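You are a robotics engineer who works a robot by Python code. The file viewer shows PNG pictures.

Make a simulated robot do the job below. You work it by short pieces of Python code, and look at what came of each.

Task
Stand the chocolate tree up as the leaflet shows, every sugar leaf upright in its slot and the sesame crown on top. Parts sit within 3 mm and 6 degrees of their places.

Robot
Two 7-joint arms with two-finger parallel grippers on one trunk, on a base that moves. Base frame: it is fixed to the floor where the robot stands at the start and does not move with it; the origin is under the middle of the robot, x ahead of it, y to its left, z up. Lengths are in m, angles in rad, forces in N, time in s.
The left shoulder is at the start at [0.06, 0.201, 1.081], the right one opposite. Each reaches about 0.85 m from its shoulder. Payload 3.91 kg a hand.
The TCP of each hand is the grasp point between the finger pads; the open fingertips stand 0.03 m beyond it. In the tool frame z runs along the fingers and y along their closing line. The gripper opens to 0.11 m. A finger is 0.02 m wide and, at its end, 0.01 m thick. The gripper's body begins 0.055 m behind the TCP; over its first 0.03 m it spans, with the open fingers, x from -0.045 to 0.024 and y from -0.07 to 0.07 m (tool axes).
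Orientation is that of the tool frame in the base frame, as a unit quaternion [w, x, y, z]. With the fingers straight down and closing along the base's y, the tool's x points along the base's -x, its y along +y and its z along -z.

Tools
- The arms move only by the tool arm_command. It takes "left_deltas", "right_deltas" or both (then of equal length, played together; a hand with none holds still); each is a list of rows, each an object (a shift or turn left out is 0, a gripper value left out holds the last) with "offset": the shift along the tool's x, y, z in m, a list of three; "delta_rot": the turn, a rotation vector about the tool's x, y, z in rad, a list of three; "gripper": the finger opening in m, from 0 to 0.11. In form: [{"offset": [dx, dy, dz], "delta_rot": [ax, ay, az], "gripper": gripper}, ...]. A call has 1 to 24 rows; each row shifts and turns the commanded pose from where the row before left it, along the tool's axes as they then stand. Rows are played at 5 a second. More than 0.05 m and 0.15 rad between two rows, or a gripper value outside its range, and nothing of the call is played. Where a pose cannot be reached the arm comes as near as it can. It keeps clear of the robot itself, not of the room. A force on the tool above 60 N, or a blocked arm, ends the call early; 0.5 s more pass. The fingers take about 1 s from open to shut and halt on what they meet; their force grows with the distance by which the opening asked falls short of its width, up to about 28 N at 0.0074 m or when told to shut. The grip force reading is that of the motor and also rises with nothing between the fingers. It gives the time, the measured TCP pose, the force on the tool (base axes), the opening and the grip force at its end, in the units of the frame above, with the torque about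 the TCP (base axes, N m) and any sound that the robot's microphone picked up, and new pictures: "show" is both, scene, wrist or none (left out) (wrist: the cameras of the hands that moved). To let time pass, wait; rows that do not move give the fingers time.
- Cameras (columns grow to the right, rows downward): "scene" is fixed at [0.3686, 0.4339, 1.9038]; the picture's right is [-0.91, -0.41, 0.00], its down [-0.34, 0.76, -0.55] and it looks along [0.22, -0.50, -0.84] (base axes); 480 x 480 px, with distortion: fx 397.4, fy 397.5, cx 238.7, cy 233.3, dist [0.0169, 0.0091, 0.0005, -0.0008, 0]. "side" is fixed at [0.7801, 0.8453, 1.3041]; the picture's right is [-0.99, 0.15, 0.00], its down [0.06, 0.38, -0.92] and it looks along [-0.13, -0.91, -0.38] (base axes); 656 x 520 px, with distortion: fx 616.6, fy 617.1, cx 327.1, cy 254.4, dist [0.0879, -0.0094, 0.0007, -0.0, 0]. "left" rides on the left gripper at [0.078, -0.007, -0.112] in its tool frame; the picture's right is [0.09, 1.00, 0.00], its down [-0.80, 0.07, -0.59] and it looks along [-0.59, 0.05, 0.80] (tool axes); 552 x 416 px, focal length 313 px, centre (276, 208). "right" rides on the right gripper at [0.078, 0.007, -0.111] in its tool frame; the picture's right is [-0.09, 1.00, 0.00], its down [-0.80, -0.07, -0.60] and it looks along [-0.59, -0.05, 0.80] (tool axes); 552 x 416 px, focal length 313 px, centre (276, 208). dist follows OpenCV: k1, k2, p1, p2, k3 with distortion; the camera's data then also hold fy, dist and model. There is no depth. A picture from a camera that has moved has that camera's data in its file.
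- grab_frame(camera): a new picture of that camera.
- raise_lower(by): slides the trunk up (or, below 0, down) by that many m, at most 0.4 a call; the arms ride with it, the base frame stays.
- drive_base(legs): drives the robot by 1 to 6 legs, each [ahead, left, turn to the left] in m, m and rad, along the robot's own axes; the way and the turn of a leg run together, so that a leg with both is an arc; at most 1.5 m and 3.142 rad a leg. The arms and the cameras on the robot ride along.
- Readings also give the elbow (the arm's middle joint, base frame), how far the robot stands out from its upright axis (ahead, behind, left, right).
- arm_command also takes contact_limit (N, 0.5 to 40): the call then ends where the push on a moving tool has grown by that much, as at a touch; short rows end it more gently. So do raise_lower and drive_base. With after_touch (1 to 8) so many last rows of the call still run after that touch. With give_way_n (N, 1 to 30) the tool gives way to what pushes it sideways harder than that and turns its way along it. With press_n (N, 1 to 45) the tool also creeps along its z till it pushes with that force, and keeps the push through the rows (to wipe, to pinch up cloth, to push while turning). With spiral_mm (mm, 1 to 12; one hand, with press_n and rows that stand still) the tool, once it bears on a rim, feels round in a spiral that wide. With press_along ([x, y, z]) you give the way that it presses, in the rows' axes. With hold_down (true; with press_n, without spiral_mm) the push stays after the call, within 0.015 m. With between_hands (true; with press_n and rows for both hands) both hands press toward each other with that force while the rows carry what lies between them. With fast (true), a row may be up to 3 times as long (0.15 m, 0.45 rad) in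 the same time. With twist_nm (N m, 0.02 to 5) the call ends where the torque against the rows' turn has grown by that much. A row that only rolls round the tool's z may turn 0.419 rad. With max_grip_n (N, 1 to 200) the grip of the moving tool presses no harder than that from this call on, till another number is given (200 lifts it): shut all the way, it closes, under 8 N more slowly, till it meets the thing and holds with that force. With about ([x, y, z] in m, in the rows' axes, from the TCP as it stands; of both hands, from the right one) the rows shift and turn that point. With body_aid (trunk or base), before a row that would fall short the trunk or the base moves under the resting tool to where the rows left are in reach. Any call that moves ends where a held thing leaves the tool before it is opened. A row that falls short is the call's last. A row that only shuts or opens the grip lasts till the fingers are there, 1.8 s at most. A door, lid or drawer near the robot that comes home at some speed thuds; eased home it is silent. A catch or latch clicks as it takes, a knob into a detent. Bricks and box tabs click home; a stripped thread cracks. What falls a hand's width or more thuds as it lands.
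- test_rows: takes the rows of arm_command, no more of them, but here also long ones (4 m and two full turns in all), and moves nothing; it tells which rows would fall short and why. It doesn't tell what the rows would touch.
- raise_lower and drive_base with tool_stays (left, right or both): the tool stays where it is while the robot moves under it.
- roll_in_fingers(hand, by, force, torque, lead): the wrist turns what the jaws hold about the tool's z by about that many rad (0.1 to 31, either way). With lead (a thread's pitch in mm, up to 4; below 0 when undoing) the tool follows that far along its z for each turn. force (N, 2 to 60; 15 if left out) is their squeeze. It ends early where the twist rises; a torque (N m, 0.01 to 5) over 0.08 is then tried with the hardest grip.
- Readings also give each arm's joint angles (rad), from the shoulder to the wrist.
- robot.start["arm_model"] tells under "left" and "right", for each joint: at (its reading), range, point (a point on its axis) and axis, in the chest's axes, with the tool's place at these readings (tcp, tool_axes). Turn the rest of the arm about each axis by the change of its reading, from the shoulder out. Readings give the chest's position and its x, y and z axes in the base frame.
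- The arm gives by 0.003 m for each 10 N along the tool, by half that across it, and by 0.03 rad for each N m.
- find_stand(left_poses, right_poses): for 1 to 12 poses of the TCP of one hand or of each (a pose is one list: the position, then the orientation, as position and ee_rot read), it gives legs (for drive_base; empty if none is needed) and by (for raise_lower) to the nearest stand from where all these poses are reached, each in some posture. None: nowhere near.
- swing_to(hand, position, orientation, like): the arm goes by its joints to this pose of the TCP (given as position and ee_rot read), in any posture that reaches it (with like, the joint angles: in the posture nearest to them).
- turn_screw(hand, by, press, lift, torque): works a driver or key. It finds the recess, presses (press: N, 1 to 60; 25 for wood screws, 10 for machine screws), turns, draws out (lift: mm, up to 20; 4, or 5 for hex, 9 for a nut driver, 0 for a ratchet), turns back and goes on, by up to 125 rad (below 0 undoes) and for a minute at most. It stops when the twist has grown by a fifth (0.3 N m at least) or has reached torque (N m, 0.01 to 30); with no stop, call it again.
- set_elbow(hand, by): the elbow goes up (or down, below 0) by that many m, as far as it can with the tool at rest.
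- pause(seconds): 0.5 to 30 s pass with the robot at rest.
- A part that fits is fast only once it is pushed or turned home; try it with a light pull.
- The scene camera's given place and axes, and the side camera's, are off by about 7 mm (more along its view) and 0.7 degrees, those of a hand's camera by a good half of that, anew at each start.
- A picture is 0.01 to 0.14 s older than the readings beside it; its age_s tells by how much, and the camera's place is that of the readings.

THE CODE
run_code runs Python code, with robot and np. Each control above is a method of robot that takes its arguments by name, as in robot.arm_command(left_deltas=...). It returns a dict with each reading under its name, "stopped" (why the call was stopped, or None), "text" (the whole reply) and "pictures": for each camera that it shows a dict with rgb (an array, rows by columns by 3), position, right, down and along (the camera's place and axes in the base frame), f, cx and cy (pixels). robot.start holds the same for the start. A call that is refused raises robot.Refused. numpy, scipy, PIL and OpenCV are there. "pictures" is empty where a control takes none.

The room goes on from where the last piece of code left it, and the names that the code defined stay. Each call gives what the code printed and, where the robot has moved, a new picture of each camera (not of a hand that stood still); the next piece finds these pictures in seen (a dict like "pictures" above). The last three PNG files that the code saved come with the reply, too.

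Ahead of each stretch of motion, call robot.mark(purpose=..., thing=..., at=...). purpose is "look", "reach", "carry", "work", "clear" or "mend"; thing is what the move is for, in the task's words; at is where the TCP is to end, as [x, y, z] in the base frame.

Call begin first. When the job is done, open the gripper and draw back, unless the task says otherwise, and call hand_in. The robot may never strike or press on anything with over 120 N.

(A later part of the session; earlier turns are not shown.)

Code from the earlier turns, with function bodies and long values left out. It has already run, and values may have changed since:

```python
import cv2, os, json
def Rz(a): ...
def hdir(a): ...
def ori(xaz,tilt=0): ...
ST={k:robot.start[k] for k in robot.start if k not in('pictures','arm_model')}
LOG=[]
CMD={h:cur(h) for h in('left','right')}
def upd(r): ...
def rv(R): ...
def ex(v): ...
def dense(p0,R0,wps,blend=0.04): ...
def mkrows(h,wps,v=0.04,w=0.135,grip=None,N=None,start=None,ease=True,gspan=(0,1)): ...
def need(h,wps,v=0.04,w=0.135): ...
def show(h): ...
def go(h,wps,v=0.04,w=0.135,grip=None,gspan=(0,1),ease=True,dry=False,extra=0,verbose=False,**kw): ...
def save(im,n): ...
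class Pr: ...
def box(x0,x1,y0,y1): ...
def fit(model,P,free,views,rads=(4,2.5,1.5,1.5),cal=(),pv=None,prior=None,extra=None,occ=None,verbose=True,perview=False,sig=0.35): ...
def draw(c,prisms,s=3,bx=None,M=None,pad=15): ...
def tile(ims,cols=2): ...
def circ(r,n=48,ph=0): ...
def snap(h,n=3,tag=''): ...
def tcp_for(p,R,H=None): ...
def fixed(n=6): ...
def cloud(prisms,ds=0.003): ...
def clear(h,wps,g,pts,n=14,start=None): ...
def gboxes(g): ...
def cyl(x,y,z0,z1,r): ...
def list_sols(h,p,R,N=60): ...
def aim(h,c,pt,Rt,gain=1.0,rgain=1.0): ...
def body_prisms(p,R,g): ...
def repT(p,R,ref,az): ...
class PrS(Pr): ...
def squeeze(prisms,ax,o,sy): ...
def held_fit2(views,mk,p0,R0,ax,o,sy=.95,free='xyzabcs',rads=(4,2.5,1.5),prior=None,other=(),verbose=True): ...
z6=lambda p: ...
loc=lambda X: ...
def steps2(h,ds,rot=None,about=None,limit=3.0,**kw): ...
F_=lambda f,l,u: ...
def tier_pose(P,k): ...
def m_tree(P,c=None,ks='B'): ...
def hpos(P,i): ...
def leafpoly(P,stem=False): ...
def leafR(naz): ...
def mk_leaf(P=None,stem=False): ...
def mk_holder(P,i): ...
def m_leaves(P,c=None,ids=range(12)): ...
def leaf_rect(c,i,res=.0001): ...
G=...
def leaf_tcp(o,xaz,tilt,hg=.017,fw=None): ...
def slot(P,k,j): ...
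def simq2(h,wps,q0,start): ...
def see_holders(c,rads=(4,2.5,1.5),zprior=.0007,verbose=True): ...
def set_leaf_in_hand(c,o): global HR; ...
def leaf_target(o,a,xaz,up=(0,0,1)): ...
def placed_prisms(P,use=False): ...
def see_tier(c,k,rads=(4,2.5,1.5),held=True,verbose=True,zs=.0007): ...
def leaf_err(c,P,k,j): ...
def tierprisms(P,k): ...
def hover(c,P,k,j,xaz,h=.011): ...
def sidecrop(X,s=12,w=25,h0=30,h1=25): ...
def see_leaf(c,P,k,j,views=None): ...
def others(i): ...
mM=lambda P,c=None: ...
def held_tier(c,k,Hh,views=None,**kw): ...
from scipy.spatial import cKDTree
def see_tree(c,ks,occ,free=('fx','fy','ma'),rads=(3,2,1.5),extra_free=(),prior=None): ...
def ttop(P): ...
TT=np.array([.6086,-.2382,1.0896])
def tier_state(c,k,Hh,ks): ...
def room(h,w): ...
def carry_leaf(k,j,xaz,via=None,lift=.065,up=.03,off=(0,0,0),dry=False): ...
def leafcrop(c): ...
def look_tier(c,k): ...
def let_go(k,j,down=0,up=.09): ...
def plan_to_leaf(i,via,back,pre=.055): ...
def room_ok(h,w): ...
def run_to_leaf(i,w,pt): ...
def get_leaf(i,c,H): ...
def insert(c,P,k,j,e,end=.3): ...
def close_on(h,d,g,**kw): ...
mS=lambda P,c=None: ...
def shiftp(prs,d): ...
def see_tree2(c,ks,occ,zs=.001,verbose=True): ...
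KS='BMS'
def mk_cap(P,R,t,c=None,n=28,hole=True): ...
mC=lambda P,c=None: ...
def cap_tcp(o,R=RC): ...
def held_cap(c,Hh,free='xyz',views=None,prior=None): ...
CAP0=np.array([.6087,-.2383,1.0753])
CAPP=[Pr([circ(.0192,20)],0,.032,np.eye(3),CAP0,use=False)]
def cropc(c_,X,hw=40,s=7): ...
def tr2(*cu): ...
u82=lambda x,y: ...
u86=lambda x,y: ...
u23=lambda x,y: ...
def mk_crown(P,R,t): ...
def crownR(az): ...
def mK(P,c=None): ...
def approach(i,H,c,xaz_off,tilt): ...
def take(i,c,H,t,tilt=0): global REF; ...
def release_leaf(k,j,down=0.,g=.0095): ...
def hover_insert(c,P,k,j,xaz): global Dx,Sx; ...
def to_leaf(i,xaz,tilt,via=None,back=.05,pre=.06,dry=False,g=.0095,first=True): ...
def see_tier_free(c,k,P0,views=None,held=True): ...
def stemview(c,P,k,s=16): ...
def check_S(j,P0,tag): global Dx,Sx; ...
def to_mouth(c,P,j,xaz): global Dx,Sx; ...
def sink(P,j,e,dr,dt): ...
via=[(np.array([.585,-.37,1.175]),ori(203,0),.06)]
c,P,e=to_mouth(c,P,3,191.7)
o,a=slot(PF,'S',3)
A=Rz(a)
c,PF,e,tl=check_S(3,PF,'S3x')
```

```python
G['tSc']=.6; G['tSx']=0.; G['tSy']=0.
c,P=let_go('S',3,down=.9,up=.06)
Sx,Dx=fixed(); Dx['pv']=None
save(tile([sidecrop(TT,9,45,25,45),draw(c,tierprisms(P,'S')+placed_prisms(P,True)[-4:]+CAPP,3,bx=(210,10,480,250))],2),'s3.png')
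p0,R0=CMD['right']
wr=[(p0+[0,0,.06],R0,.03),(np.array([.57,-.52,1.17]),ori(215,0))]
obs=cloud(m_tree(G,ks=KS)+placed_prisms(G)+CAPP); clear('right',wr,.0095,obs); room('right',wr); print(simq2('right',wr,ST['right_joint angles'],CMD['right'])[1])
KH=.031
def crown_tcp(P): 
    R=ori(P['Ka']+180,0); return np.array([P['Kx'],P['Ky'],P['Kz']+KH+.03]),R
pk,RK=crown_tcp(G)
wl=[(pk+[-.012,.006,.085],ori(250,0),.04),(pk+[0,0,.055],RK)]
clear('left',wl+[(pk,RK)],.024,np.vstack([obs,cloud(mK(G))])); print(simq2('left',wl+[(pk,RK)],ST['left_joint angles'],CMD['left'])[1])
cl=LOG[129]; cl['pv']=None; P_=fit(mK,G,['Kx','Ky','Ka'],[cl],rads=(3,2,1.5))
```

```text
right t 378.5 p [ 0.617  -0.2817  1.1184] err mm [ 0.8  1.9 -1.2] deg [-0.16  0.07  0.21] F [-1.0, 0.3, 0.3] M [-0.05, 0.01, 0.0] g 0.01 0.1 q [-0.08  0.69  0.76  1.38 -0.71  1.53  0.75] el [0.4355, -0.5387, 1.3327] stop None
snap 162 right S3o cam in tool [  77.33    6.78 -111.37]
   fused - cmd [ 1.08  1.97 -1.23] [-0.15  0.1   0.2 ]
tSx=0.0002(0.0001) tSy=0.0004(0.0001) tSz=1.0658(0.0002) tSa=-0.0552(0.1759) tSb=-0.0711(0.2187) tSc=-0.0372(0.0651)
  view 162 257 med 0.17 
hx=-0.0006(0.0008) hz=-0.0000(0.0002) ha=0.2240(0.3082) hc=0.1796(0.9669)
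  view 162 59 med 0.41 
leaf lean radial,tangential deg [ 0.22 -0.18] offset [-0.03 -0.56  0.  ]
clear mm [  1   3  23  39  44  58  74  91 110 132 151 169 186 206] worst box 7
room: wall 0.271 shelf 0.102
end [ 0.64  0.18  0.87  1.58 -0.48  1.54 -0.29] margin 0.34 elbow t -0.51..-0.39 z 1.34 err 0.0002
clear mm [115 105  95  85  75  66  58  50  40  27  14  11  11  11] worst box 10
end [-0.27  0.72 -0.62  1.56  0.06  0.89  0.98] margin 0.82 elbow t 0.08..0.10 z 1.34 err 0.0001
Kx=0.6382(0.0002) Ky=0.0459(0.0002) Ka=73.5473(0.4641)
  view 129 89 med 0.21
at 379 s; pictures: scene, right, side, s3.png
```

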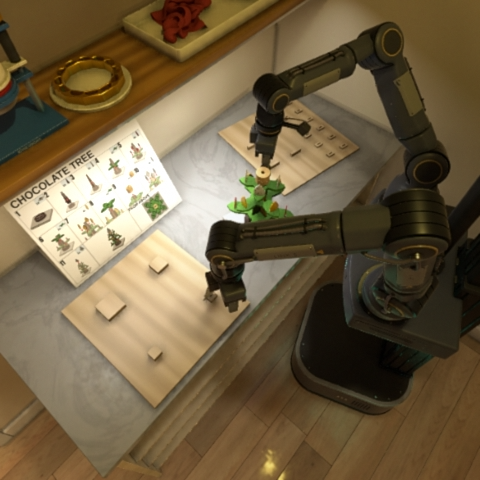

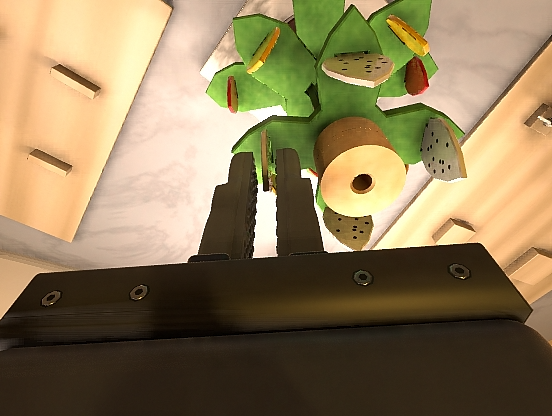

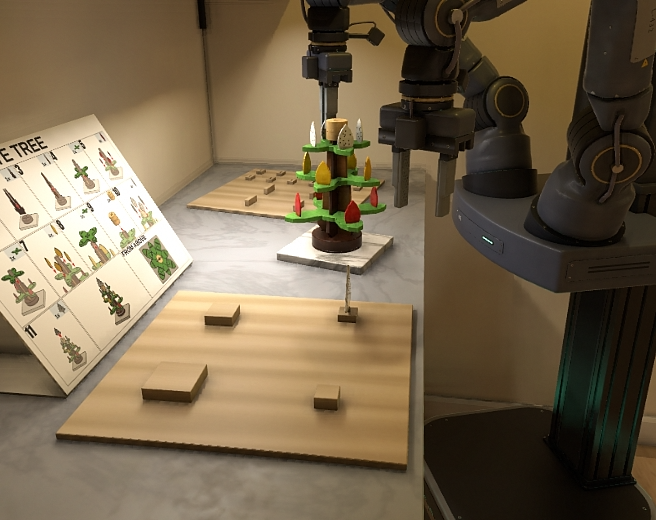

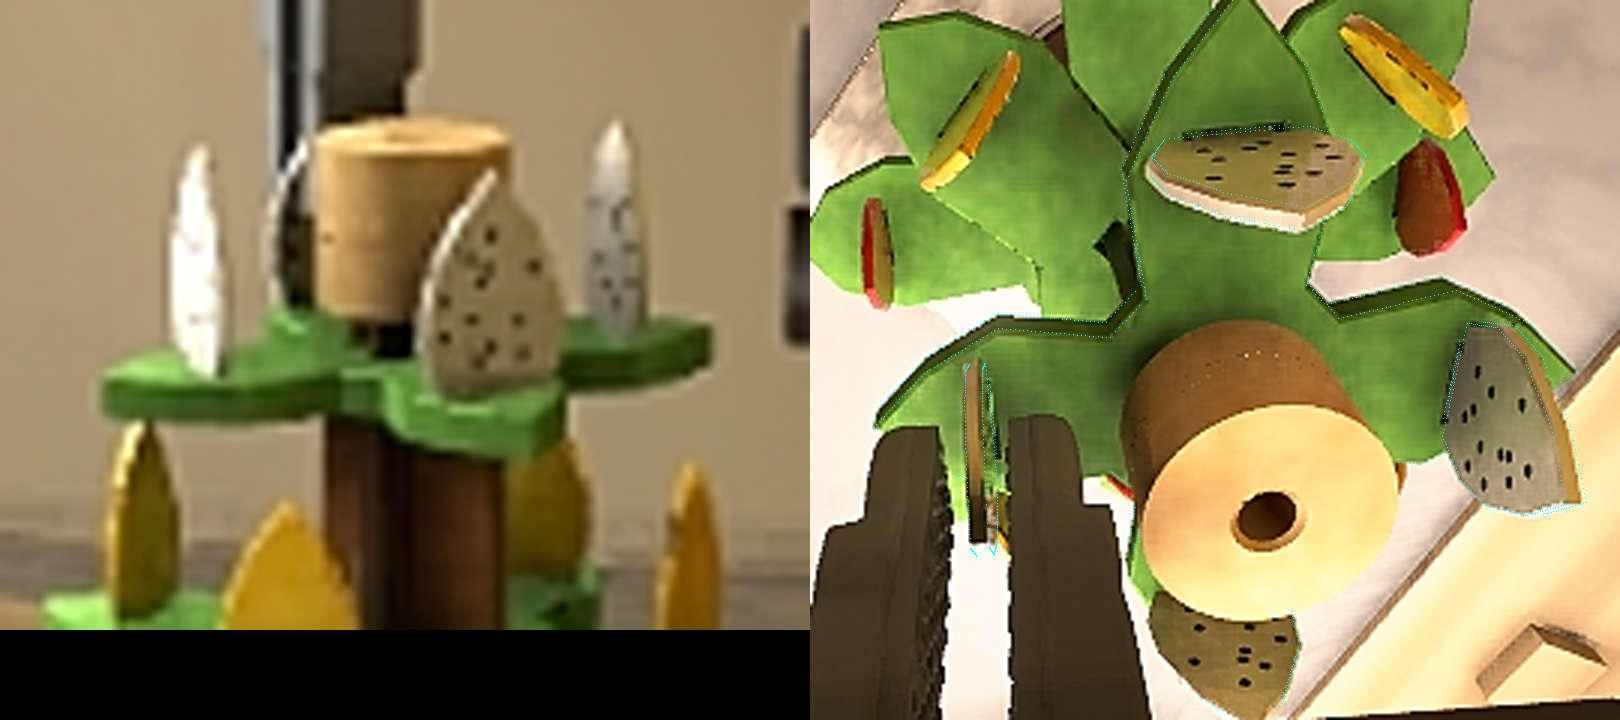

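```python
G['tSc']=0.
robot.mark(purpose='reach',thing='sesame crown',at=pk.tolist())
N=max(need('right',wr),need('left',wl)); rr=mkrows('right',wr,N=N,grip=.04,gspan=(.45,1)); rl=mkrows('left',wl,N=N,grip=.024)
tr=robot.test_rows(left_deltas=rl,right_deltas=rr)['text']; print(N,tr); assert 'every row' in tr
r=upd(robot.arm_command(left_deltas=rl,right_deltas=rr)); CMD['left']=(wl[-1][0],wl[-1][1]); CMD['right']=(wr[-1][0],wr[-1][1]); show('left'); show('right')
cl=snap('left',4,'Kpre'); cl['pv']=None; Sx,Dx=fixed(); Dx['pv']=None
G.update(Klx=0.,Kly=0.)
def crown_pose(P):
    R=crownR(P['Ka'])@ex(np.radians([P['Klx'],0,P['Kly']])); return np.array([P['Kx'],P['Ky'],P['Kz']-.008])+R[:,1]*.008,R
def mK(P,c=None):
    o,R=crown_pose(P)
    return mk_crown(P,R,o)+[Pr([box(-P['Hw'],P['Hw'],-P['Hw'],P['Hw'])],.8665+P['Kz']-G['Kz'],P['Hz']+P['Kz']-G['Kz'],Rz(P['Ha']),[P['Kx'],P['Ky'],0],vert=True)]
PK=fit(mK,G,['Kx','Ky','Kz','Ka','Klx','Kly'],[cl],rads=(4,2.5,1.5),prior={'Kz':(G['Kz'],.0007),'Kly':(0,1)})
save(tile([draw(cl,mK(PK),600,pad=25),draw(Dx,mK(PK),600,pad=10)],2),'k1.png')
```

```text
9 every row is in reach
left t 381.5 p [0.6391 0.0462 0.9995] err mm [1.7 0.4 0.3] deg [ 0.28  0.21 -0.04] F [0.5, -0.3, -0.3] M [-0.01, 0.0, -0.02] g 0.0238 0.0 q [-0.34  0.63 -0.68  1.5   0.04  1.04  0.98] el [0.3808, -0.0357, 1.3648] stop None
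right t 381.5 p [ 0.5735 -0.5186  1.1699] err mm [ 3.5  1.4 -0.1] deg [0.22 0.07 0.38] F [-0.2, -0.2, -0.8] M [0.01, -0.01, -0.02] g 0.04 0.2 q [ 0.6   0.19  0.84  1.57 -0.48  1.54 -0.28] el [0.2768, -0.619, 1.3855] stop None
snap 163 left Kpre cam in tool [  77.84   -7.1  -110.42]
   fused - cmd [ 1.87  0.1  -0.14] [ 0.21  0.21 -0.03]
Kx=0.6380(0.0001) Ky=0.0462(0.0002) Kz=0.8831(0.0007) Ka=73.6833(0.3072) Klx=0.5076(0.1919) Kly=-0.1676(0.8906)
  view 163 139 med 0.32
at 382 s; pictures: scene, right, left, side, k1.png
```

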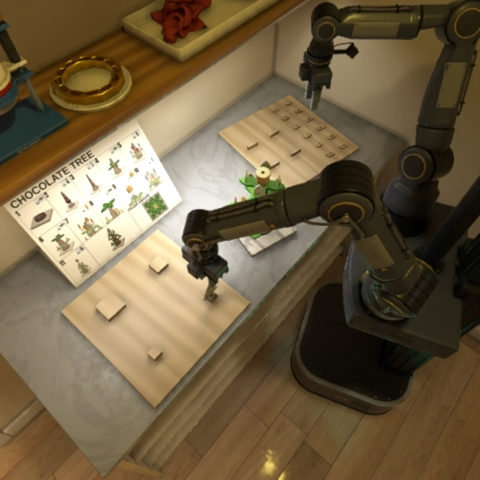

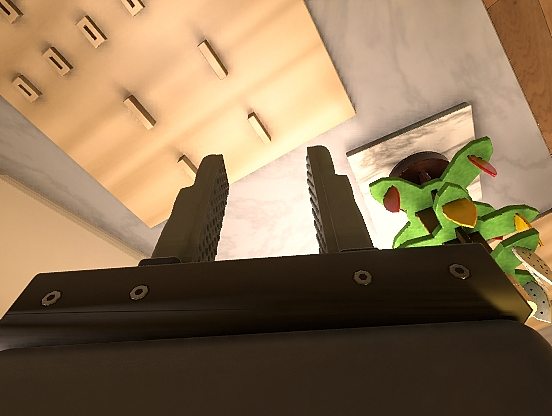

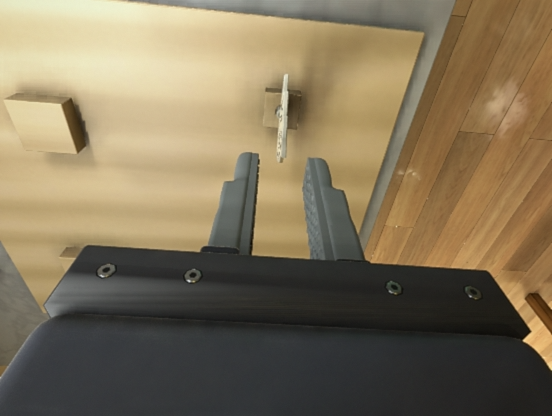

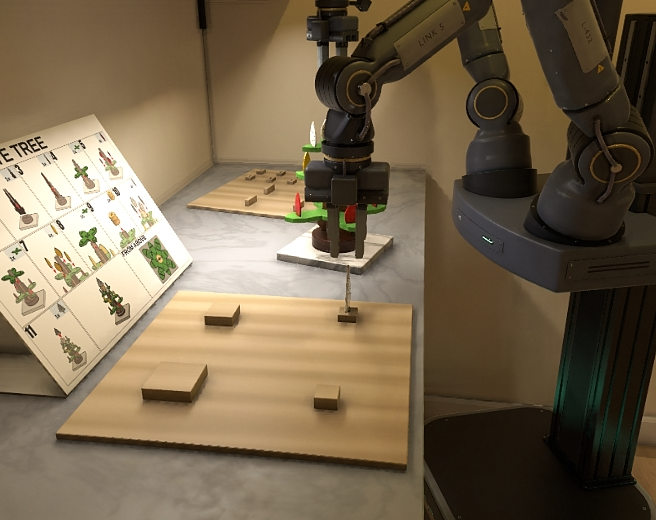

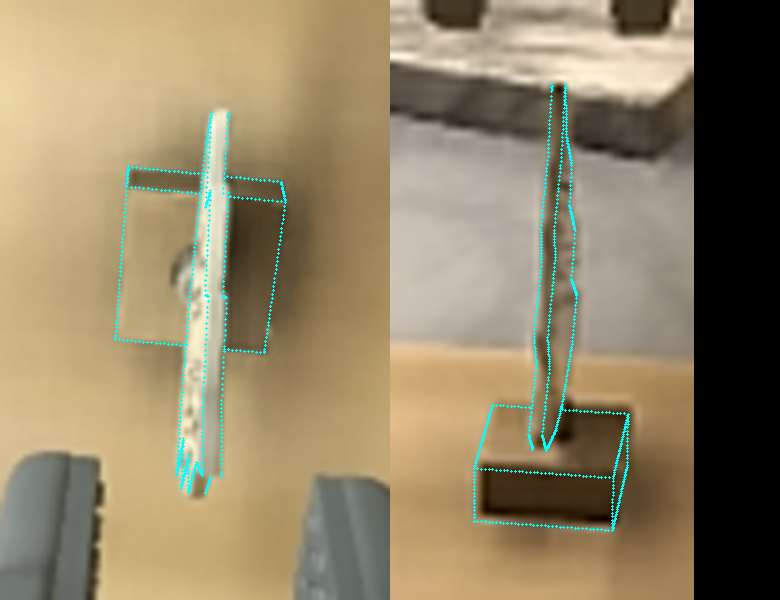

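```python
go('left',[aim('left',cl,*crown_tcp(PK))],v=.022)
cl=snap('left',4,'Kat'); cl['pv']=None; Sx,Dx=fixed(); Dx['pv']=None
PK2=fit(mK,PK,['Kx','Ky','Kz','Ka','Klx'],[cl],rads=(3,2,1.5),prior={'Kz':(G['Kz'],.0007)})
o,Rk=crown_pose(PK2); t=cl['R'].T@(o+Rk[:,1]*KH-cl['tcp']); print('crown grip point in tool',np.round(t*1e3,2),'yaw',np.round(np.degrees(rv(crown_tcp(PK2)[1]@cl['R'].T)),2))
save(draw(cl,mK(PK2),800,pad=25),'k2.png')
```

```text
left t 382.8 p [0.6361 0.047  0.9442] err mm [-0.   0.9 -0. ] deg [ 0.17 -0.11 -0.22] F [0.2, 0.4, -0.1] M [-0.02, -0.01, -0.02] g 0.0238 0.1 q [-0.27  0.71 -0.64  1.57  0.08  0.89  0.95] el [0.4062, -0.0321, 1.3479] stop None
snap 164 left Kat cam in tool [  77.74   -7.94 -110.82]
   fused - cmd [ 0.44  0.59 -0.19] [ 0.16 -0.08 -0.16]
Kx=0.6369(0.0001) Ky=0.0466(0.0003) Kz=0.8832(0.0006) Ka=74.1072(0.2894) Klx=-0.0081(0.1327)
  view 164 182 med 0.41 
crown grip point in tool [ 0.16 -0.22 29.82] yaw [0.05 0.3  0.56]
at 383 s; pictures: scene, left, side, k2.png
```

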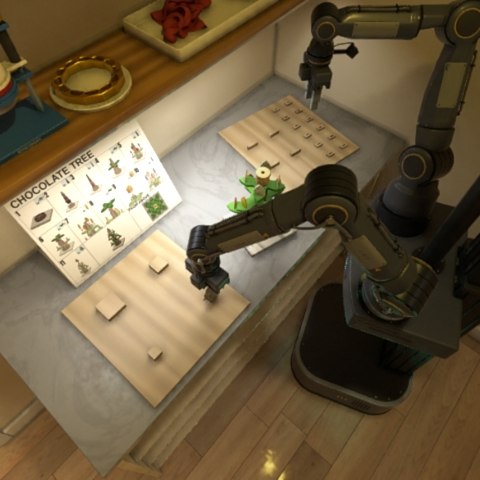

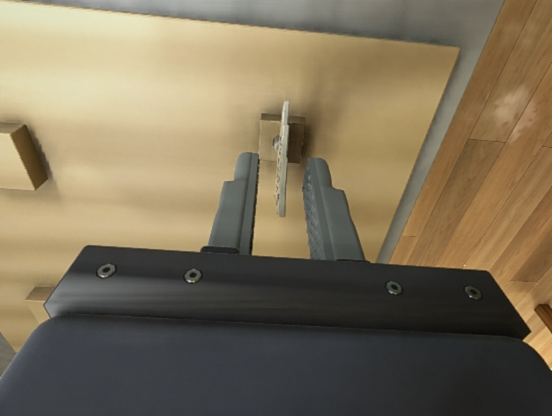

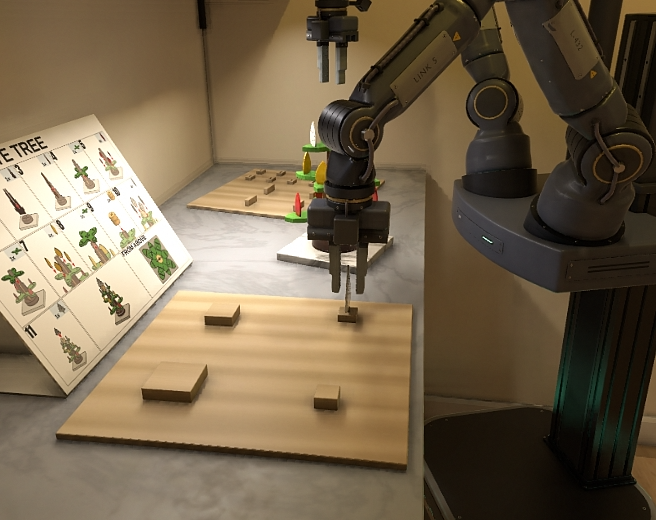

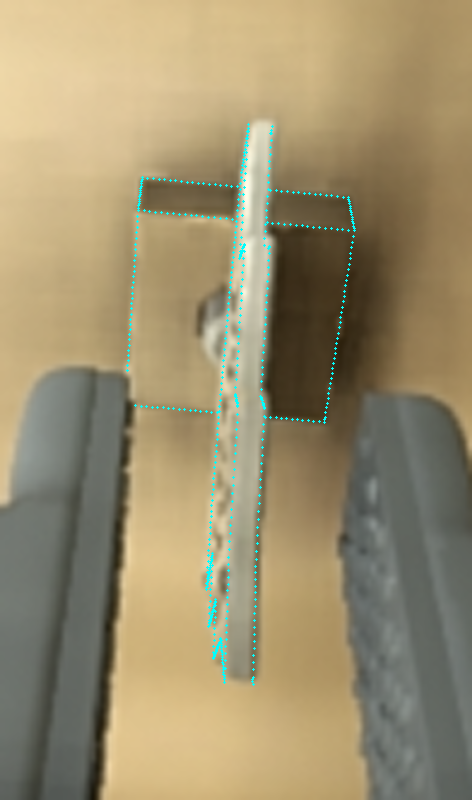

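```python
r=close_on('left',[0.00015,-.0002,0],.001,max_grip_n=10)
if ST['left_grip_width']>.0033: upd(robot.pause(seconds=.5)); show('left')
cl=snap('left',4,'Kg'); cl['pv']=None; Sx,Dx=fixed(); Dx['pv']=None
PK3=fit(mK,PK2,['Kx','Ky','Kz','Ka','Klx'],[cl],rads=(3,2,1.5),prior={'Kz':(G['Kz'],.0007)})
o,Rk=crown_pose(PK3); print('crown base in tool',np.round(cl['R'].T@(o-cl['tcp'])*1e3,2),np.round(np.degrees(cl['R'].T@Rk[:,1])[:2],2)); REFK=cl
save(draw(cl,mK(PK3),800,pad=25),'k3.png')
```

```text
left t 385.6 p [0.6363 0.0466 0.9449] err mm [0.  0.7 0.7] deg [ 0.17  0.47 -0.13] F [0.1, 0.2, 0.5] M [0.0, -0.01, 0.01] g 0.0028 11.5 q [-0.28  0.71 -0.64  1.56  0.08  0.9   0.96] el [0.405, -0.0321, 1.3476] stop None
mean F [0.18, 0.03, -0.26]
snap 165 left Kg cam in tool [  78.6    -9.52 -110.28]
   fused - cmd [ 1.34 -0.28  0.24] [ 0.15  0.41 -0.12]
Kx=0.6377(0.0002) Ky=0.0461(0.0003) Kz=0.8833(0.0007) Ka=73.6648(0.4463) Klx=-0.1158(0.1896)
  view 165 105 med 0.24 
crown base in tool [-0.54 -0.14 61.17] [0.28 0.05]
at 386 s; pictures: scene, left, side, k3.png
```

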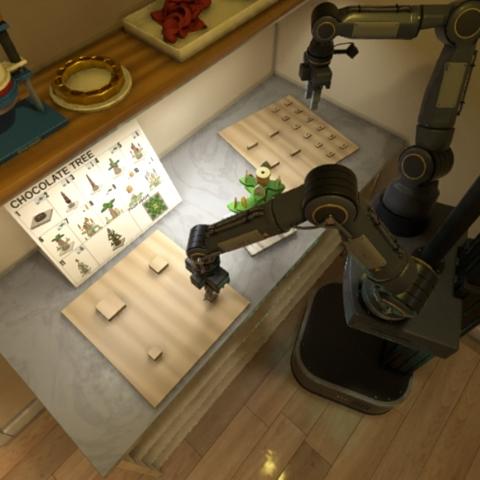

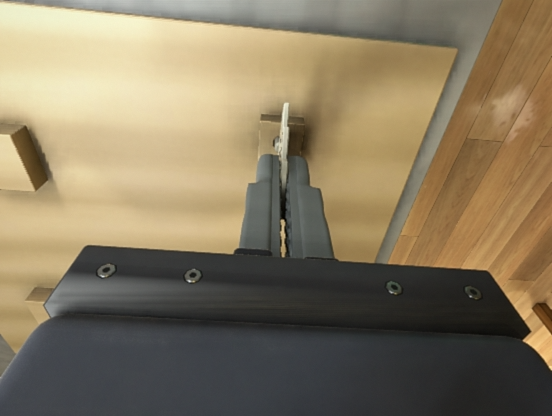

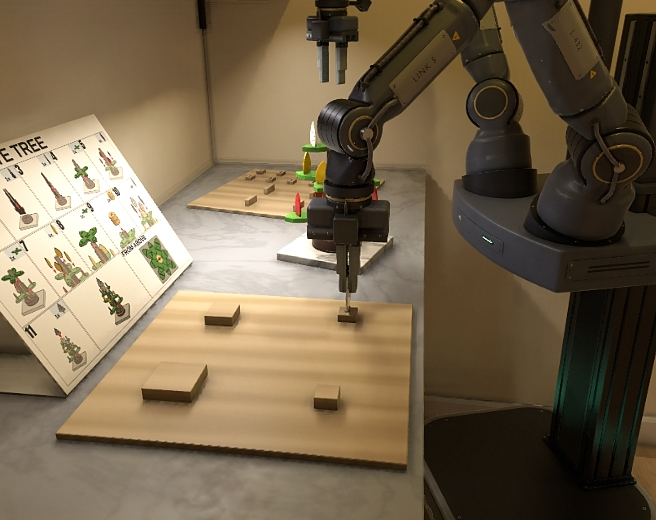

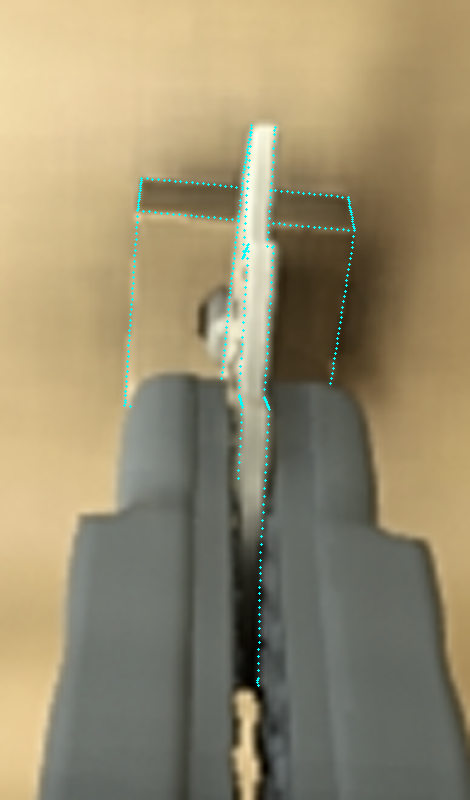

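```python
def up_(im,s): return cv2.resize(np.ascontiguousarray(im),None,fx=s,fy=s,interpolation=cv2.INTER_CUBIC)
ims=[up_(np.rot90(LOG[120]['rgb'][160:260,205:285],2),6),up_(np.rot90(LOG[138]['rgb'][185:240,0:70],-1),8),up_(np.rot90(LOG[138]['rgb'][75:150,0:72],-1),8),up_(Dx['rgb'][270:330,88:138],10),up_(Dx['rgb'][320:378,45:95],10),up_(Dx['rgb'][180:235,0:75],8)]
save(tile(ims,3),'lf.png')
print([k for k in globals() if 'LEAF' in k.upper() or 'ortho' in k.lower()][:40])
```

```text
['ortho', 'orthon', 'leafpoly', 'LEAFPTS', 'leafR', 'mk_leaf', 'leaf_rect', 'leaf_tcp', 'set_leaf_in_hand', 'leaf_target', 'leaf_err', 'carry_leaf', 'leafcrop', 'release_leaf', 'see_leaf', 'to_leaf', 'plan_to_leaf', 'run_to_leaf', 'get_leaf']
at 386 s; pictures: lf.png
```

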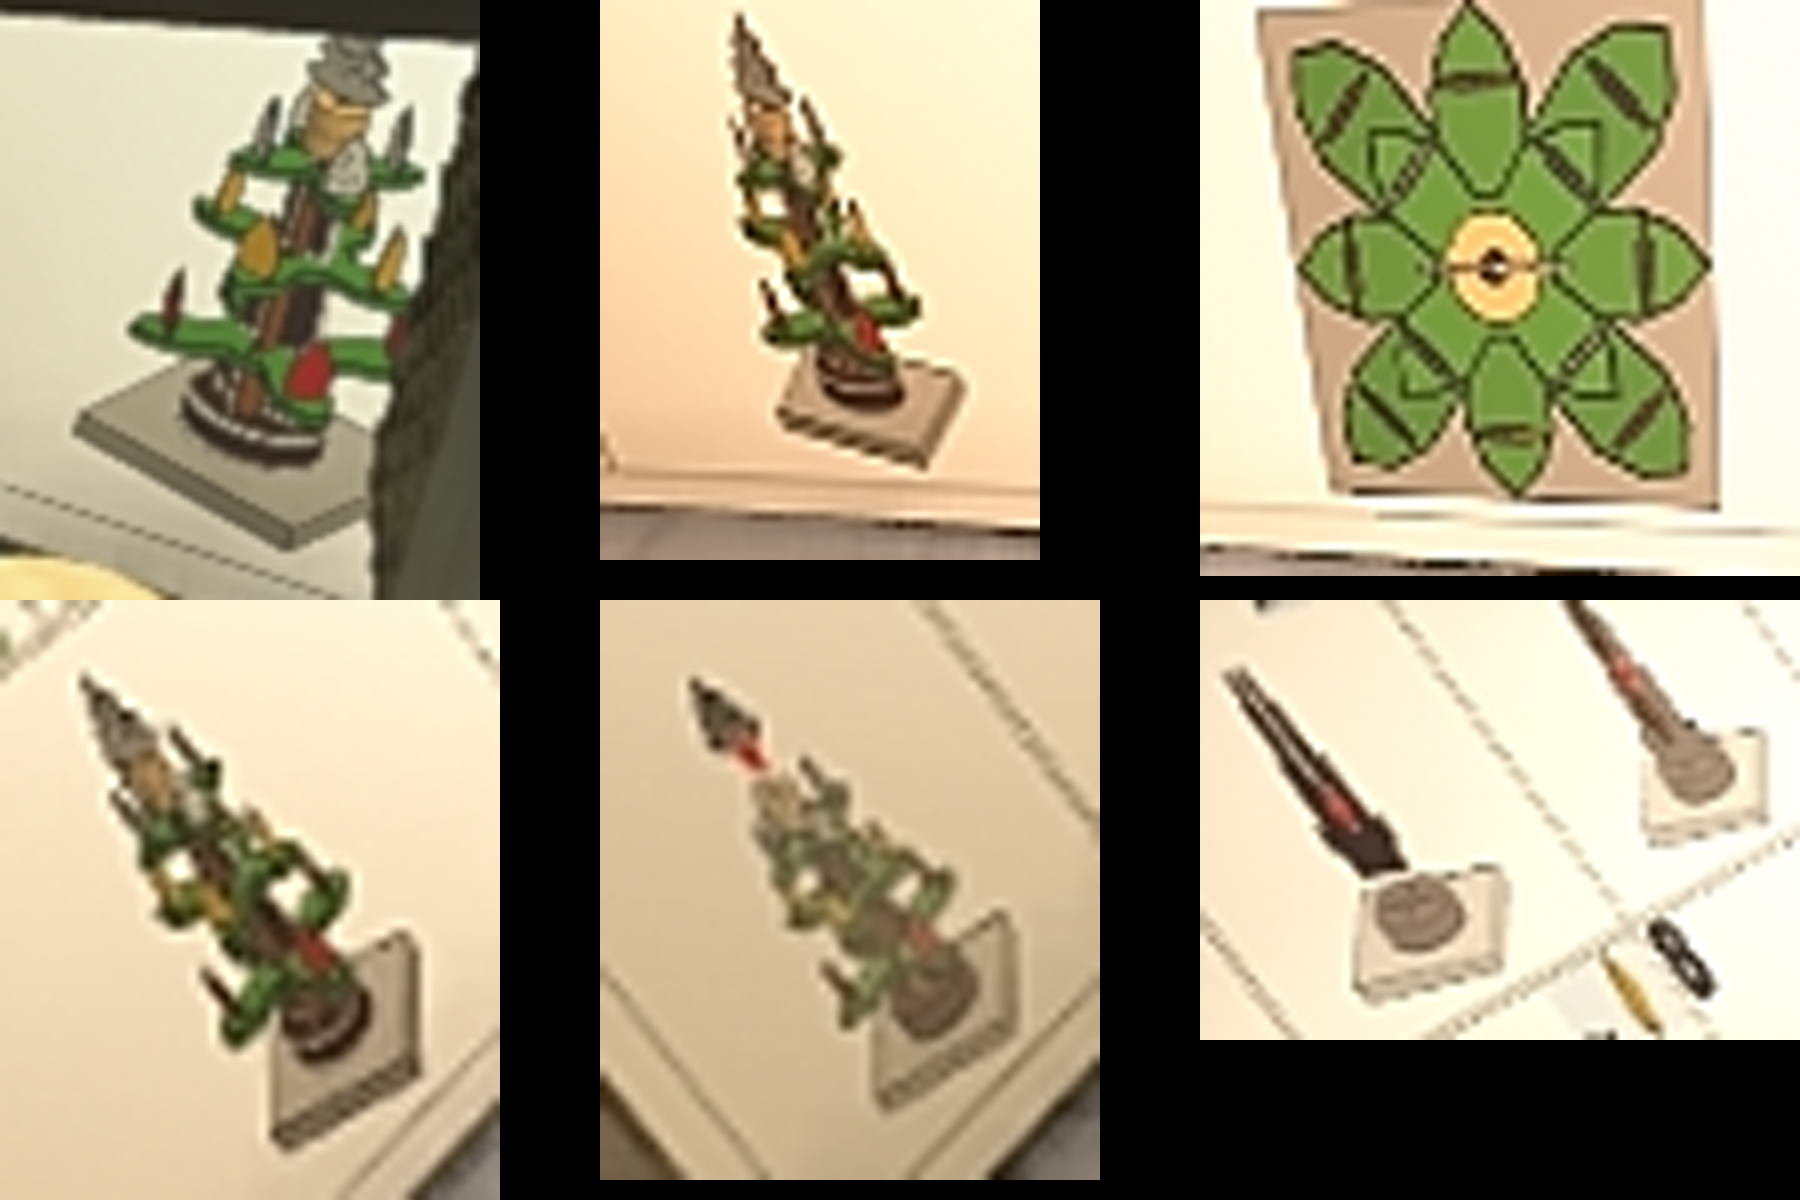

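```python
yv=cl['R'][:,1]; upv=np.array([0,0,1.]); upv-=yv*(upv@yv); upv/=np.linalg.norm(upv)
tk=cl['R'].T@(o-cl['tcp']); tk[0]=-.0003; tk[1]=-.0001
HK=(tk,cl['R'].T@np.stack([np.cross(upv,yv),upv,yv],1)); print(np.round(HK[1],3))
def crown_target(base,az=56.73):
    z=hdir(az+90); y=np.array([0,0,1.]); return tcp_for(base,np.stack([np.cross(y,z),y,z],1),HK)
CT=CAP0+[0,0,.032]
hv=crown_target(CT+[0,0,.0167+.024]); print(np.round(hv[0],4),np.round(hv[1][:,0],3),np.round(hdir(236.7),3))
p0,R0=CMD['left']
w=[(p0+[0,0,.10],R0,.07),(np.array([.628,-.075,1.20]),ori(243,0),.08),(hv[0]+[.006,.03,.012],hv[1],.025),hv]
obs=cloud(m_tree(G,ks=KS)+placed_prisms(G)+CAPP); clear('left',w,.003,obs); room('left',w); print(simq2('left',w,ST['left_joint angles'],CMD['left'])[1]); go('left',w,dry=True)
tp=np.vstack([cloud(mk_crown(G,HK[1],HK[0]))[::4],HK[0]+HK[1]@[0,-.0167,0]]); T=cKDTree(obs); cle=np.round([T.query(p+tp@R.T)[0].min()*1e3 for p,R,_ in dense(p0,R0,w)[::10]]); print('crown clearance',cle)
assert cle.min()>18 and hv[1][:,0]@hdir(236.7)>.99
robot.mark(purpose='carry',thing='sesame crown',at=crown_target(CT+[0,0,.002])[0].tolist())
go('left',w,v=.036)
cl=snap('left',4,'Ka'); cl['pv']=None; Sx,Dx=fixed(); Dx['pv']=None
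def kcrop(c): return cv2.resize(c['rgb'][90:235,255:315],None,fx=6,fy=6,interpolation=cv2.INTER_CUBIC)
save(tile([kcrop(REFK),kcrop(cl),sidecrop(CT,9,35,70,25)],3),'k4.png')
```

```text
[[ 1.     0.002 -0.   ]
 [ 0.    -0.     1.   ]
 [ 0.002 -1.     0.   ]]
[ 0.6085 -0.2384  1.2092] [-0.549 -0.836  0.002] [-0.549 -0.836  0.   ]
clear mm [116 117 125 128 128 131 141 131 115  98  84  79  79  72] worst box 10
room: wall 0.539 shelf 0.155
end [-0.92  0.64 -0.55  1.1   0.    1.64  1.37] margin 0.35 elbow t -0.03..0.09 z 1.34 err 0.0002
14 rows
every row is in reach
crown clearance [148. 151. 156. 162. 163. 162. 161. 160. 154. 137. 120. 109.  94.  80.  67.  58.  45.  36.  36.  34.  32.  30.  28.  26.  24.]
left t 389.2 p [ 0.6087 -0.2389  1.2095] err mm [ 0.2 -0.5  0.3] deg [-0.12  0.09 -0.01] F [-0.3, 0.1, -0.4] M [-0.01, -0.02, 0.0] g 0.0028 12.5 q [-0.92  0.63 -0.55  1.1   0.    1.63  1.37] el [0.3157, -0.1243, 1.3952] stop None
snap 166 left Ka cam in tool [  78.22   -8.78 -110.25]
   fused - cmd [ 0.98 -1.22 -0.02] [-0.04  0.03  0.02]
at 389 s; pictures: scene, left, side, k4.png
```

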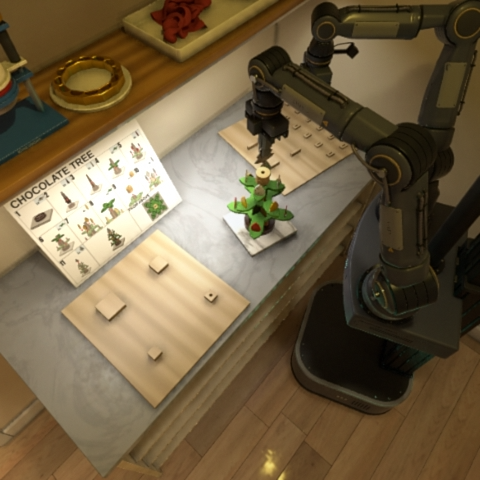

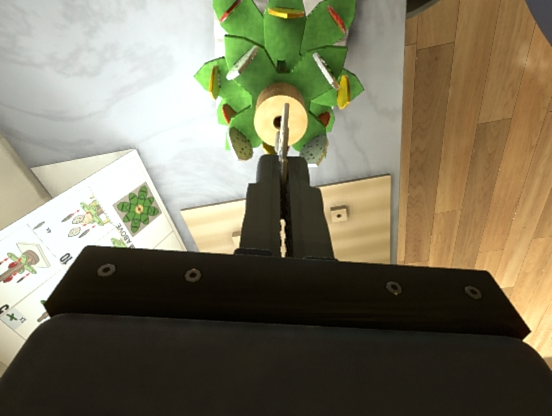

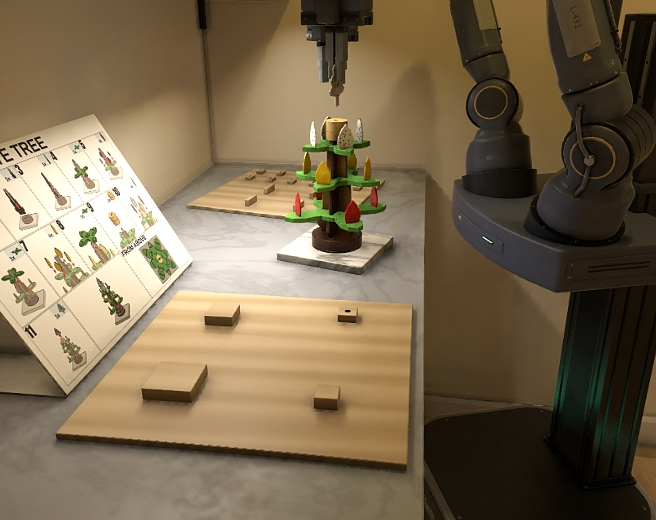

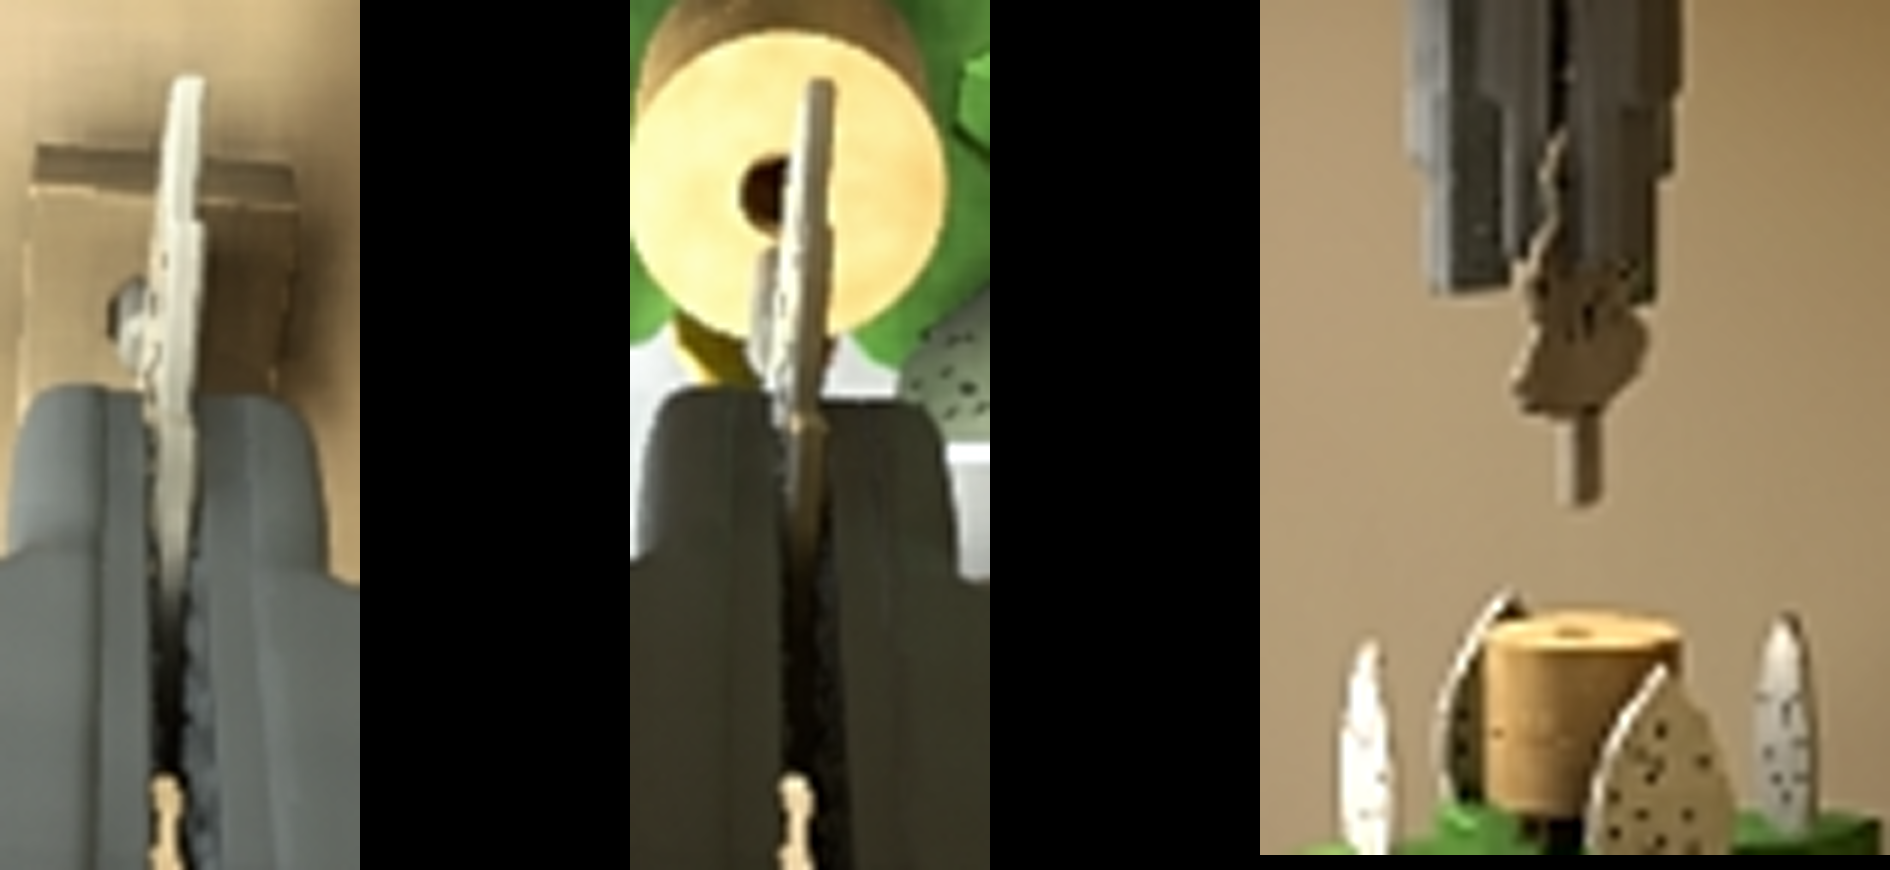

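```python
def see_cap(c):
    base=c['tcp']+c['R']@HK[0]; Rk=c['R']@HK[1]
    occ=[Pr(mk_crown(G,Rk,base)[0].rings,-.0026,.0026,Rk,base,use=False),Pr([circ(.004,10)],-.018,0,np.eye(3),base,use=False)]
    dT=see_tree2(c,'BMS',occ); oc=occ+placed_prisms(G)
    P=fit(lambda P,c_:mk_cap(G,np.eye(3),CAP0+[P['x'],P['y'],dT[2]],c_),dict(x=dT[0],y=dT[1]),['x','y'],[c],rads=(3,2,1.5),perview=True,occ=lambda c_:oc)
    ct=CT+[P['x'],P['y'],dT[2]]; tipk=base-Rk[:,1]*.0167
    e=(tipk-ct)*1e3; print('peg tip - hole: world',np.round(e,2),' along/across plane',np.round(Rz(56.7).T@e,2)[:2],'lean',np.round(np.degrees(Rz(56.7).T@Rk[:,1])[:2],2),'plane az',round(np.degrees(np.arctan2(Rk[1,2],Rk[0,2]))-90,2))
    return ct,e,mk_cap(G,np.eye(3),ct-[0,0,.032],c)+mk_crown(G,Rk,base)+[Pr([circ(.003,10)],-.0167,0,np.eye(3),base)]
ct,e,prs=see_cap(cl)
save(tile([draw(cl,prs,9,bx=(245,75,320,165)),draw(Dx,prs,12,bx=(312,78,362,145))],2),'k5.png')
```

```text
x=0.0007(0.0001) y=0.0000(0.0001) z=-0.0012(0.0003)
  view 166 585 med 0.39 
x=0.0011(0.0001) y=-0.0000(0.0001)
  view 166 45 med 0.18 
peg tip - hole: world [-0.2  -1.25 25.23]  along/across plane [-1.16 -0.52] lean [0.05 0.  ] plane az 56.75
at 389 s; pictures: k5.png
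```

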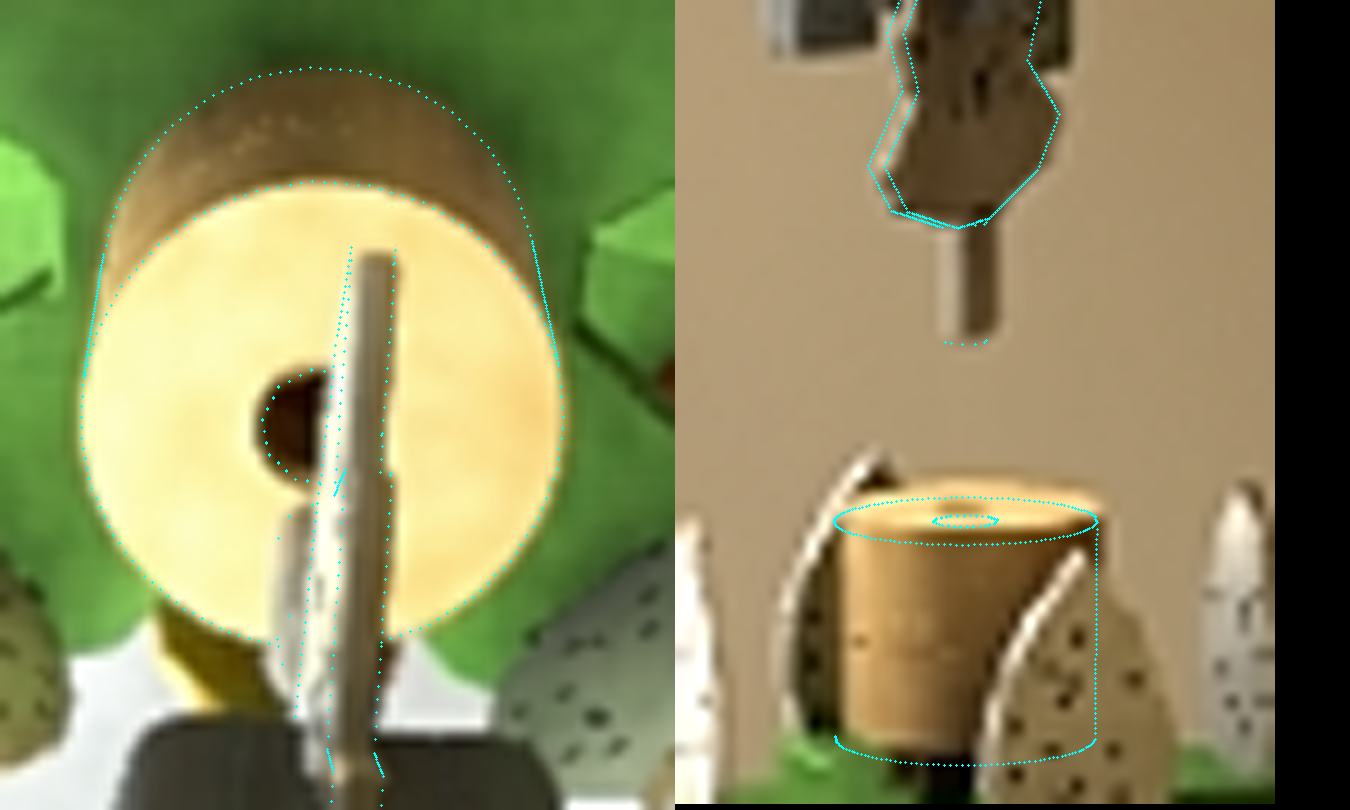

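```python
steps2('left',[[-.07,.3,-5],[-.07,.3,-7],[-.06,.25,-6],[0,0,-2.8]],limit=None)
cl=snap('left',4,'Kh'); cl['pv']=None; Sx,Dx=fixed(); Dx['pv']=None
ct,e,prs=see_cap(cl)
save(tile([draw(cl,prs,9,bx=(243,85,323,175)),draw(Dx,prs,12,bx=(312,82,362,149)),up_(Dx['rgb'][100:135,320:355],20)],3),'k6.png')
```

```text
left t 390.3 p [ 0.609  -0.24    1.1895] err mm [ 0.7 -2.5  1.1] deg [-0.12  0.09 -0.01] F [-0.5, -0.6, -0.4] M [0.01, -0.01, 0.04] g 0.0028 11.8 q [-0.92  0.63 -0.55  1.17 -0.    1.57  1.37] el [0.3157, -0.1243, 1.3952] stop None
snap 167 left Kh cam in tool [  76.76   -6.63 -110.26]
   fused - cmd [ 0.96 -2.04  0.73] [-0.08  0.03  0.02]
x=0.0006(0.0001) y=-0.0000(0.0001) z=-0.0011(0.0003)
  view 167 622 med 0.41 
x=0.0010(0.0002) y=0.0000(0.0002)
  view 167 38 med 0.18 
peg tip - hole: world [-0.27 -1.33  5.  ]  along/across plane [-1.26 -0.5 ] lean [0.09 0.02] plane az 56.75
at 390 s; pictures: scene, left, side
```

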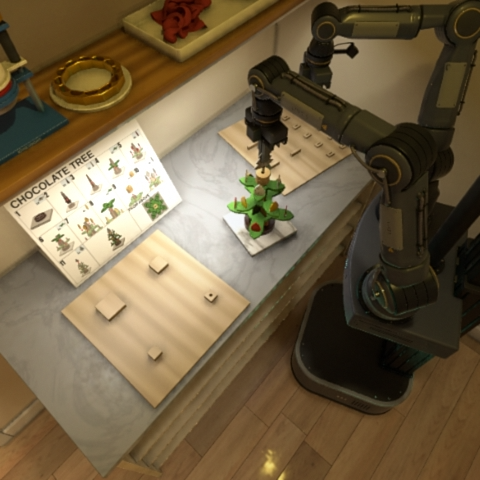

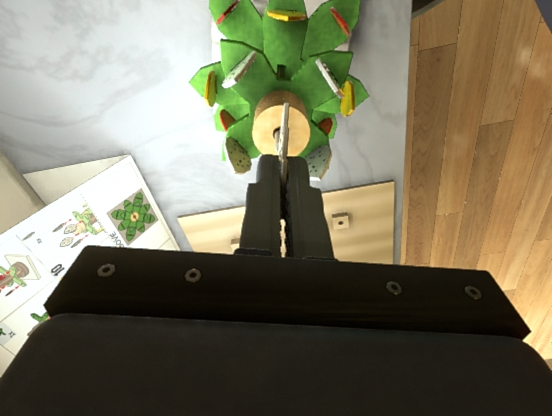

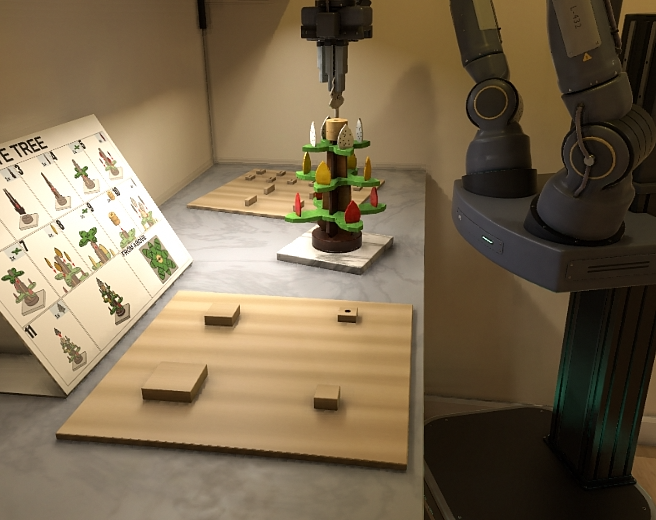

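```python
import inspect
for l in LOG[-10:]:
    try:
        print(l.get('tag'), l.get('h'), np.round(l['tcp'],4), np.round((l['tcp']-l['cmd'][0])*1000,2))
    except Exception as e:
        print(e, l.keys())
print(LOG[-1].keys())
a=kcrop(cl); b=sidecrop(CT,9,35,70,25)
print(type(a), getattr(a,'shape',None), type(b), getattr(b,'shape',None))
```

```text
S3m None [ 0.6186 -0.2822  1.1272] [-0.14  1.26 -1.71]
S3v None [ 0.6198 -0.2811  1.1229] [ 1.26  1.56 -1.6 ]
S3w None [ 0.6207 -0.2808  1.1193] [ 2.11  1.87 -1.49]
S3x None [ 0.6174 -0.2814  1.1203] [ 1.15  2.14 -0.27]
S3o None [ 0.6173 -0.2816  1.1184] [ 1.08  1.97 -1.23]
Kpre None [0.6393 0.0459 0.999 ] [ 1.87  0.1  -0.14]
Kat None [0.6366 0.0467 0.944 ] [ 0.44  0.59 -0.19]
Kg None [0.6376 0.0457 0.9444] [ 1.34 -0.28  0.24]
Ka None [ 0.6095 -0.2396  1.2092] [ 0.98 -1.22 -0.02]
Kh None [ 0.6093 -0.2396  1.1891] [ 0.96 -2.04  0.73]
dict_keys(['position', 'right', 'down', 'along', 'f', 'cx', 'cy', 'age_s', 'rgb', 'tcp', 'R', 'cmd', 'hand', 'tag', 'q', 'g', 'id', 'raw', 'pv', '_R', '_f'])
<class 'numpy.ndarray'> (870, 360, 3) <class 'numpy.ndarray'> (855, 630, 3)
at 390 s; pictures: none, as the robot has not moved
```

```python
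import cv2
h=max(a.shape[0],b.shape[0])
im=np.zeros((h,a.shape[1]+b.shape[1],3),np.uint8); im[:a.shape[0],:a.shape[1]]=a; im[:b.shape[0],a.shape[1]:]=b
save(im[::1,::1],'k7a.png')
```

```text
at 390 s; pictures: k7a.png
```

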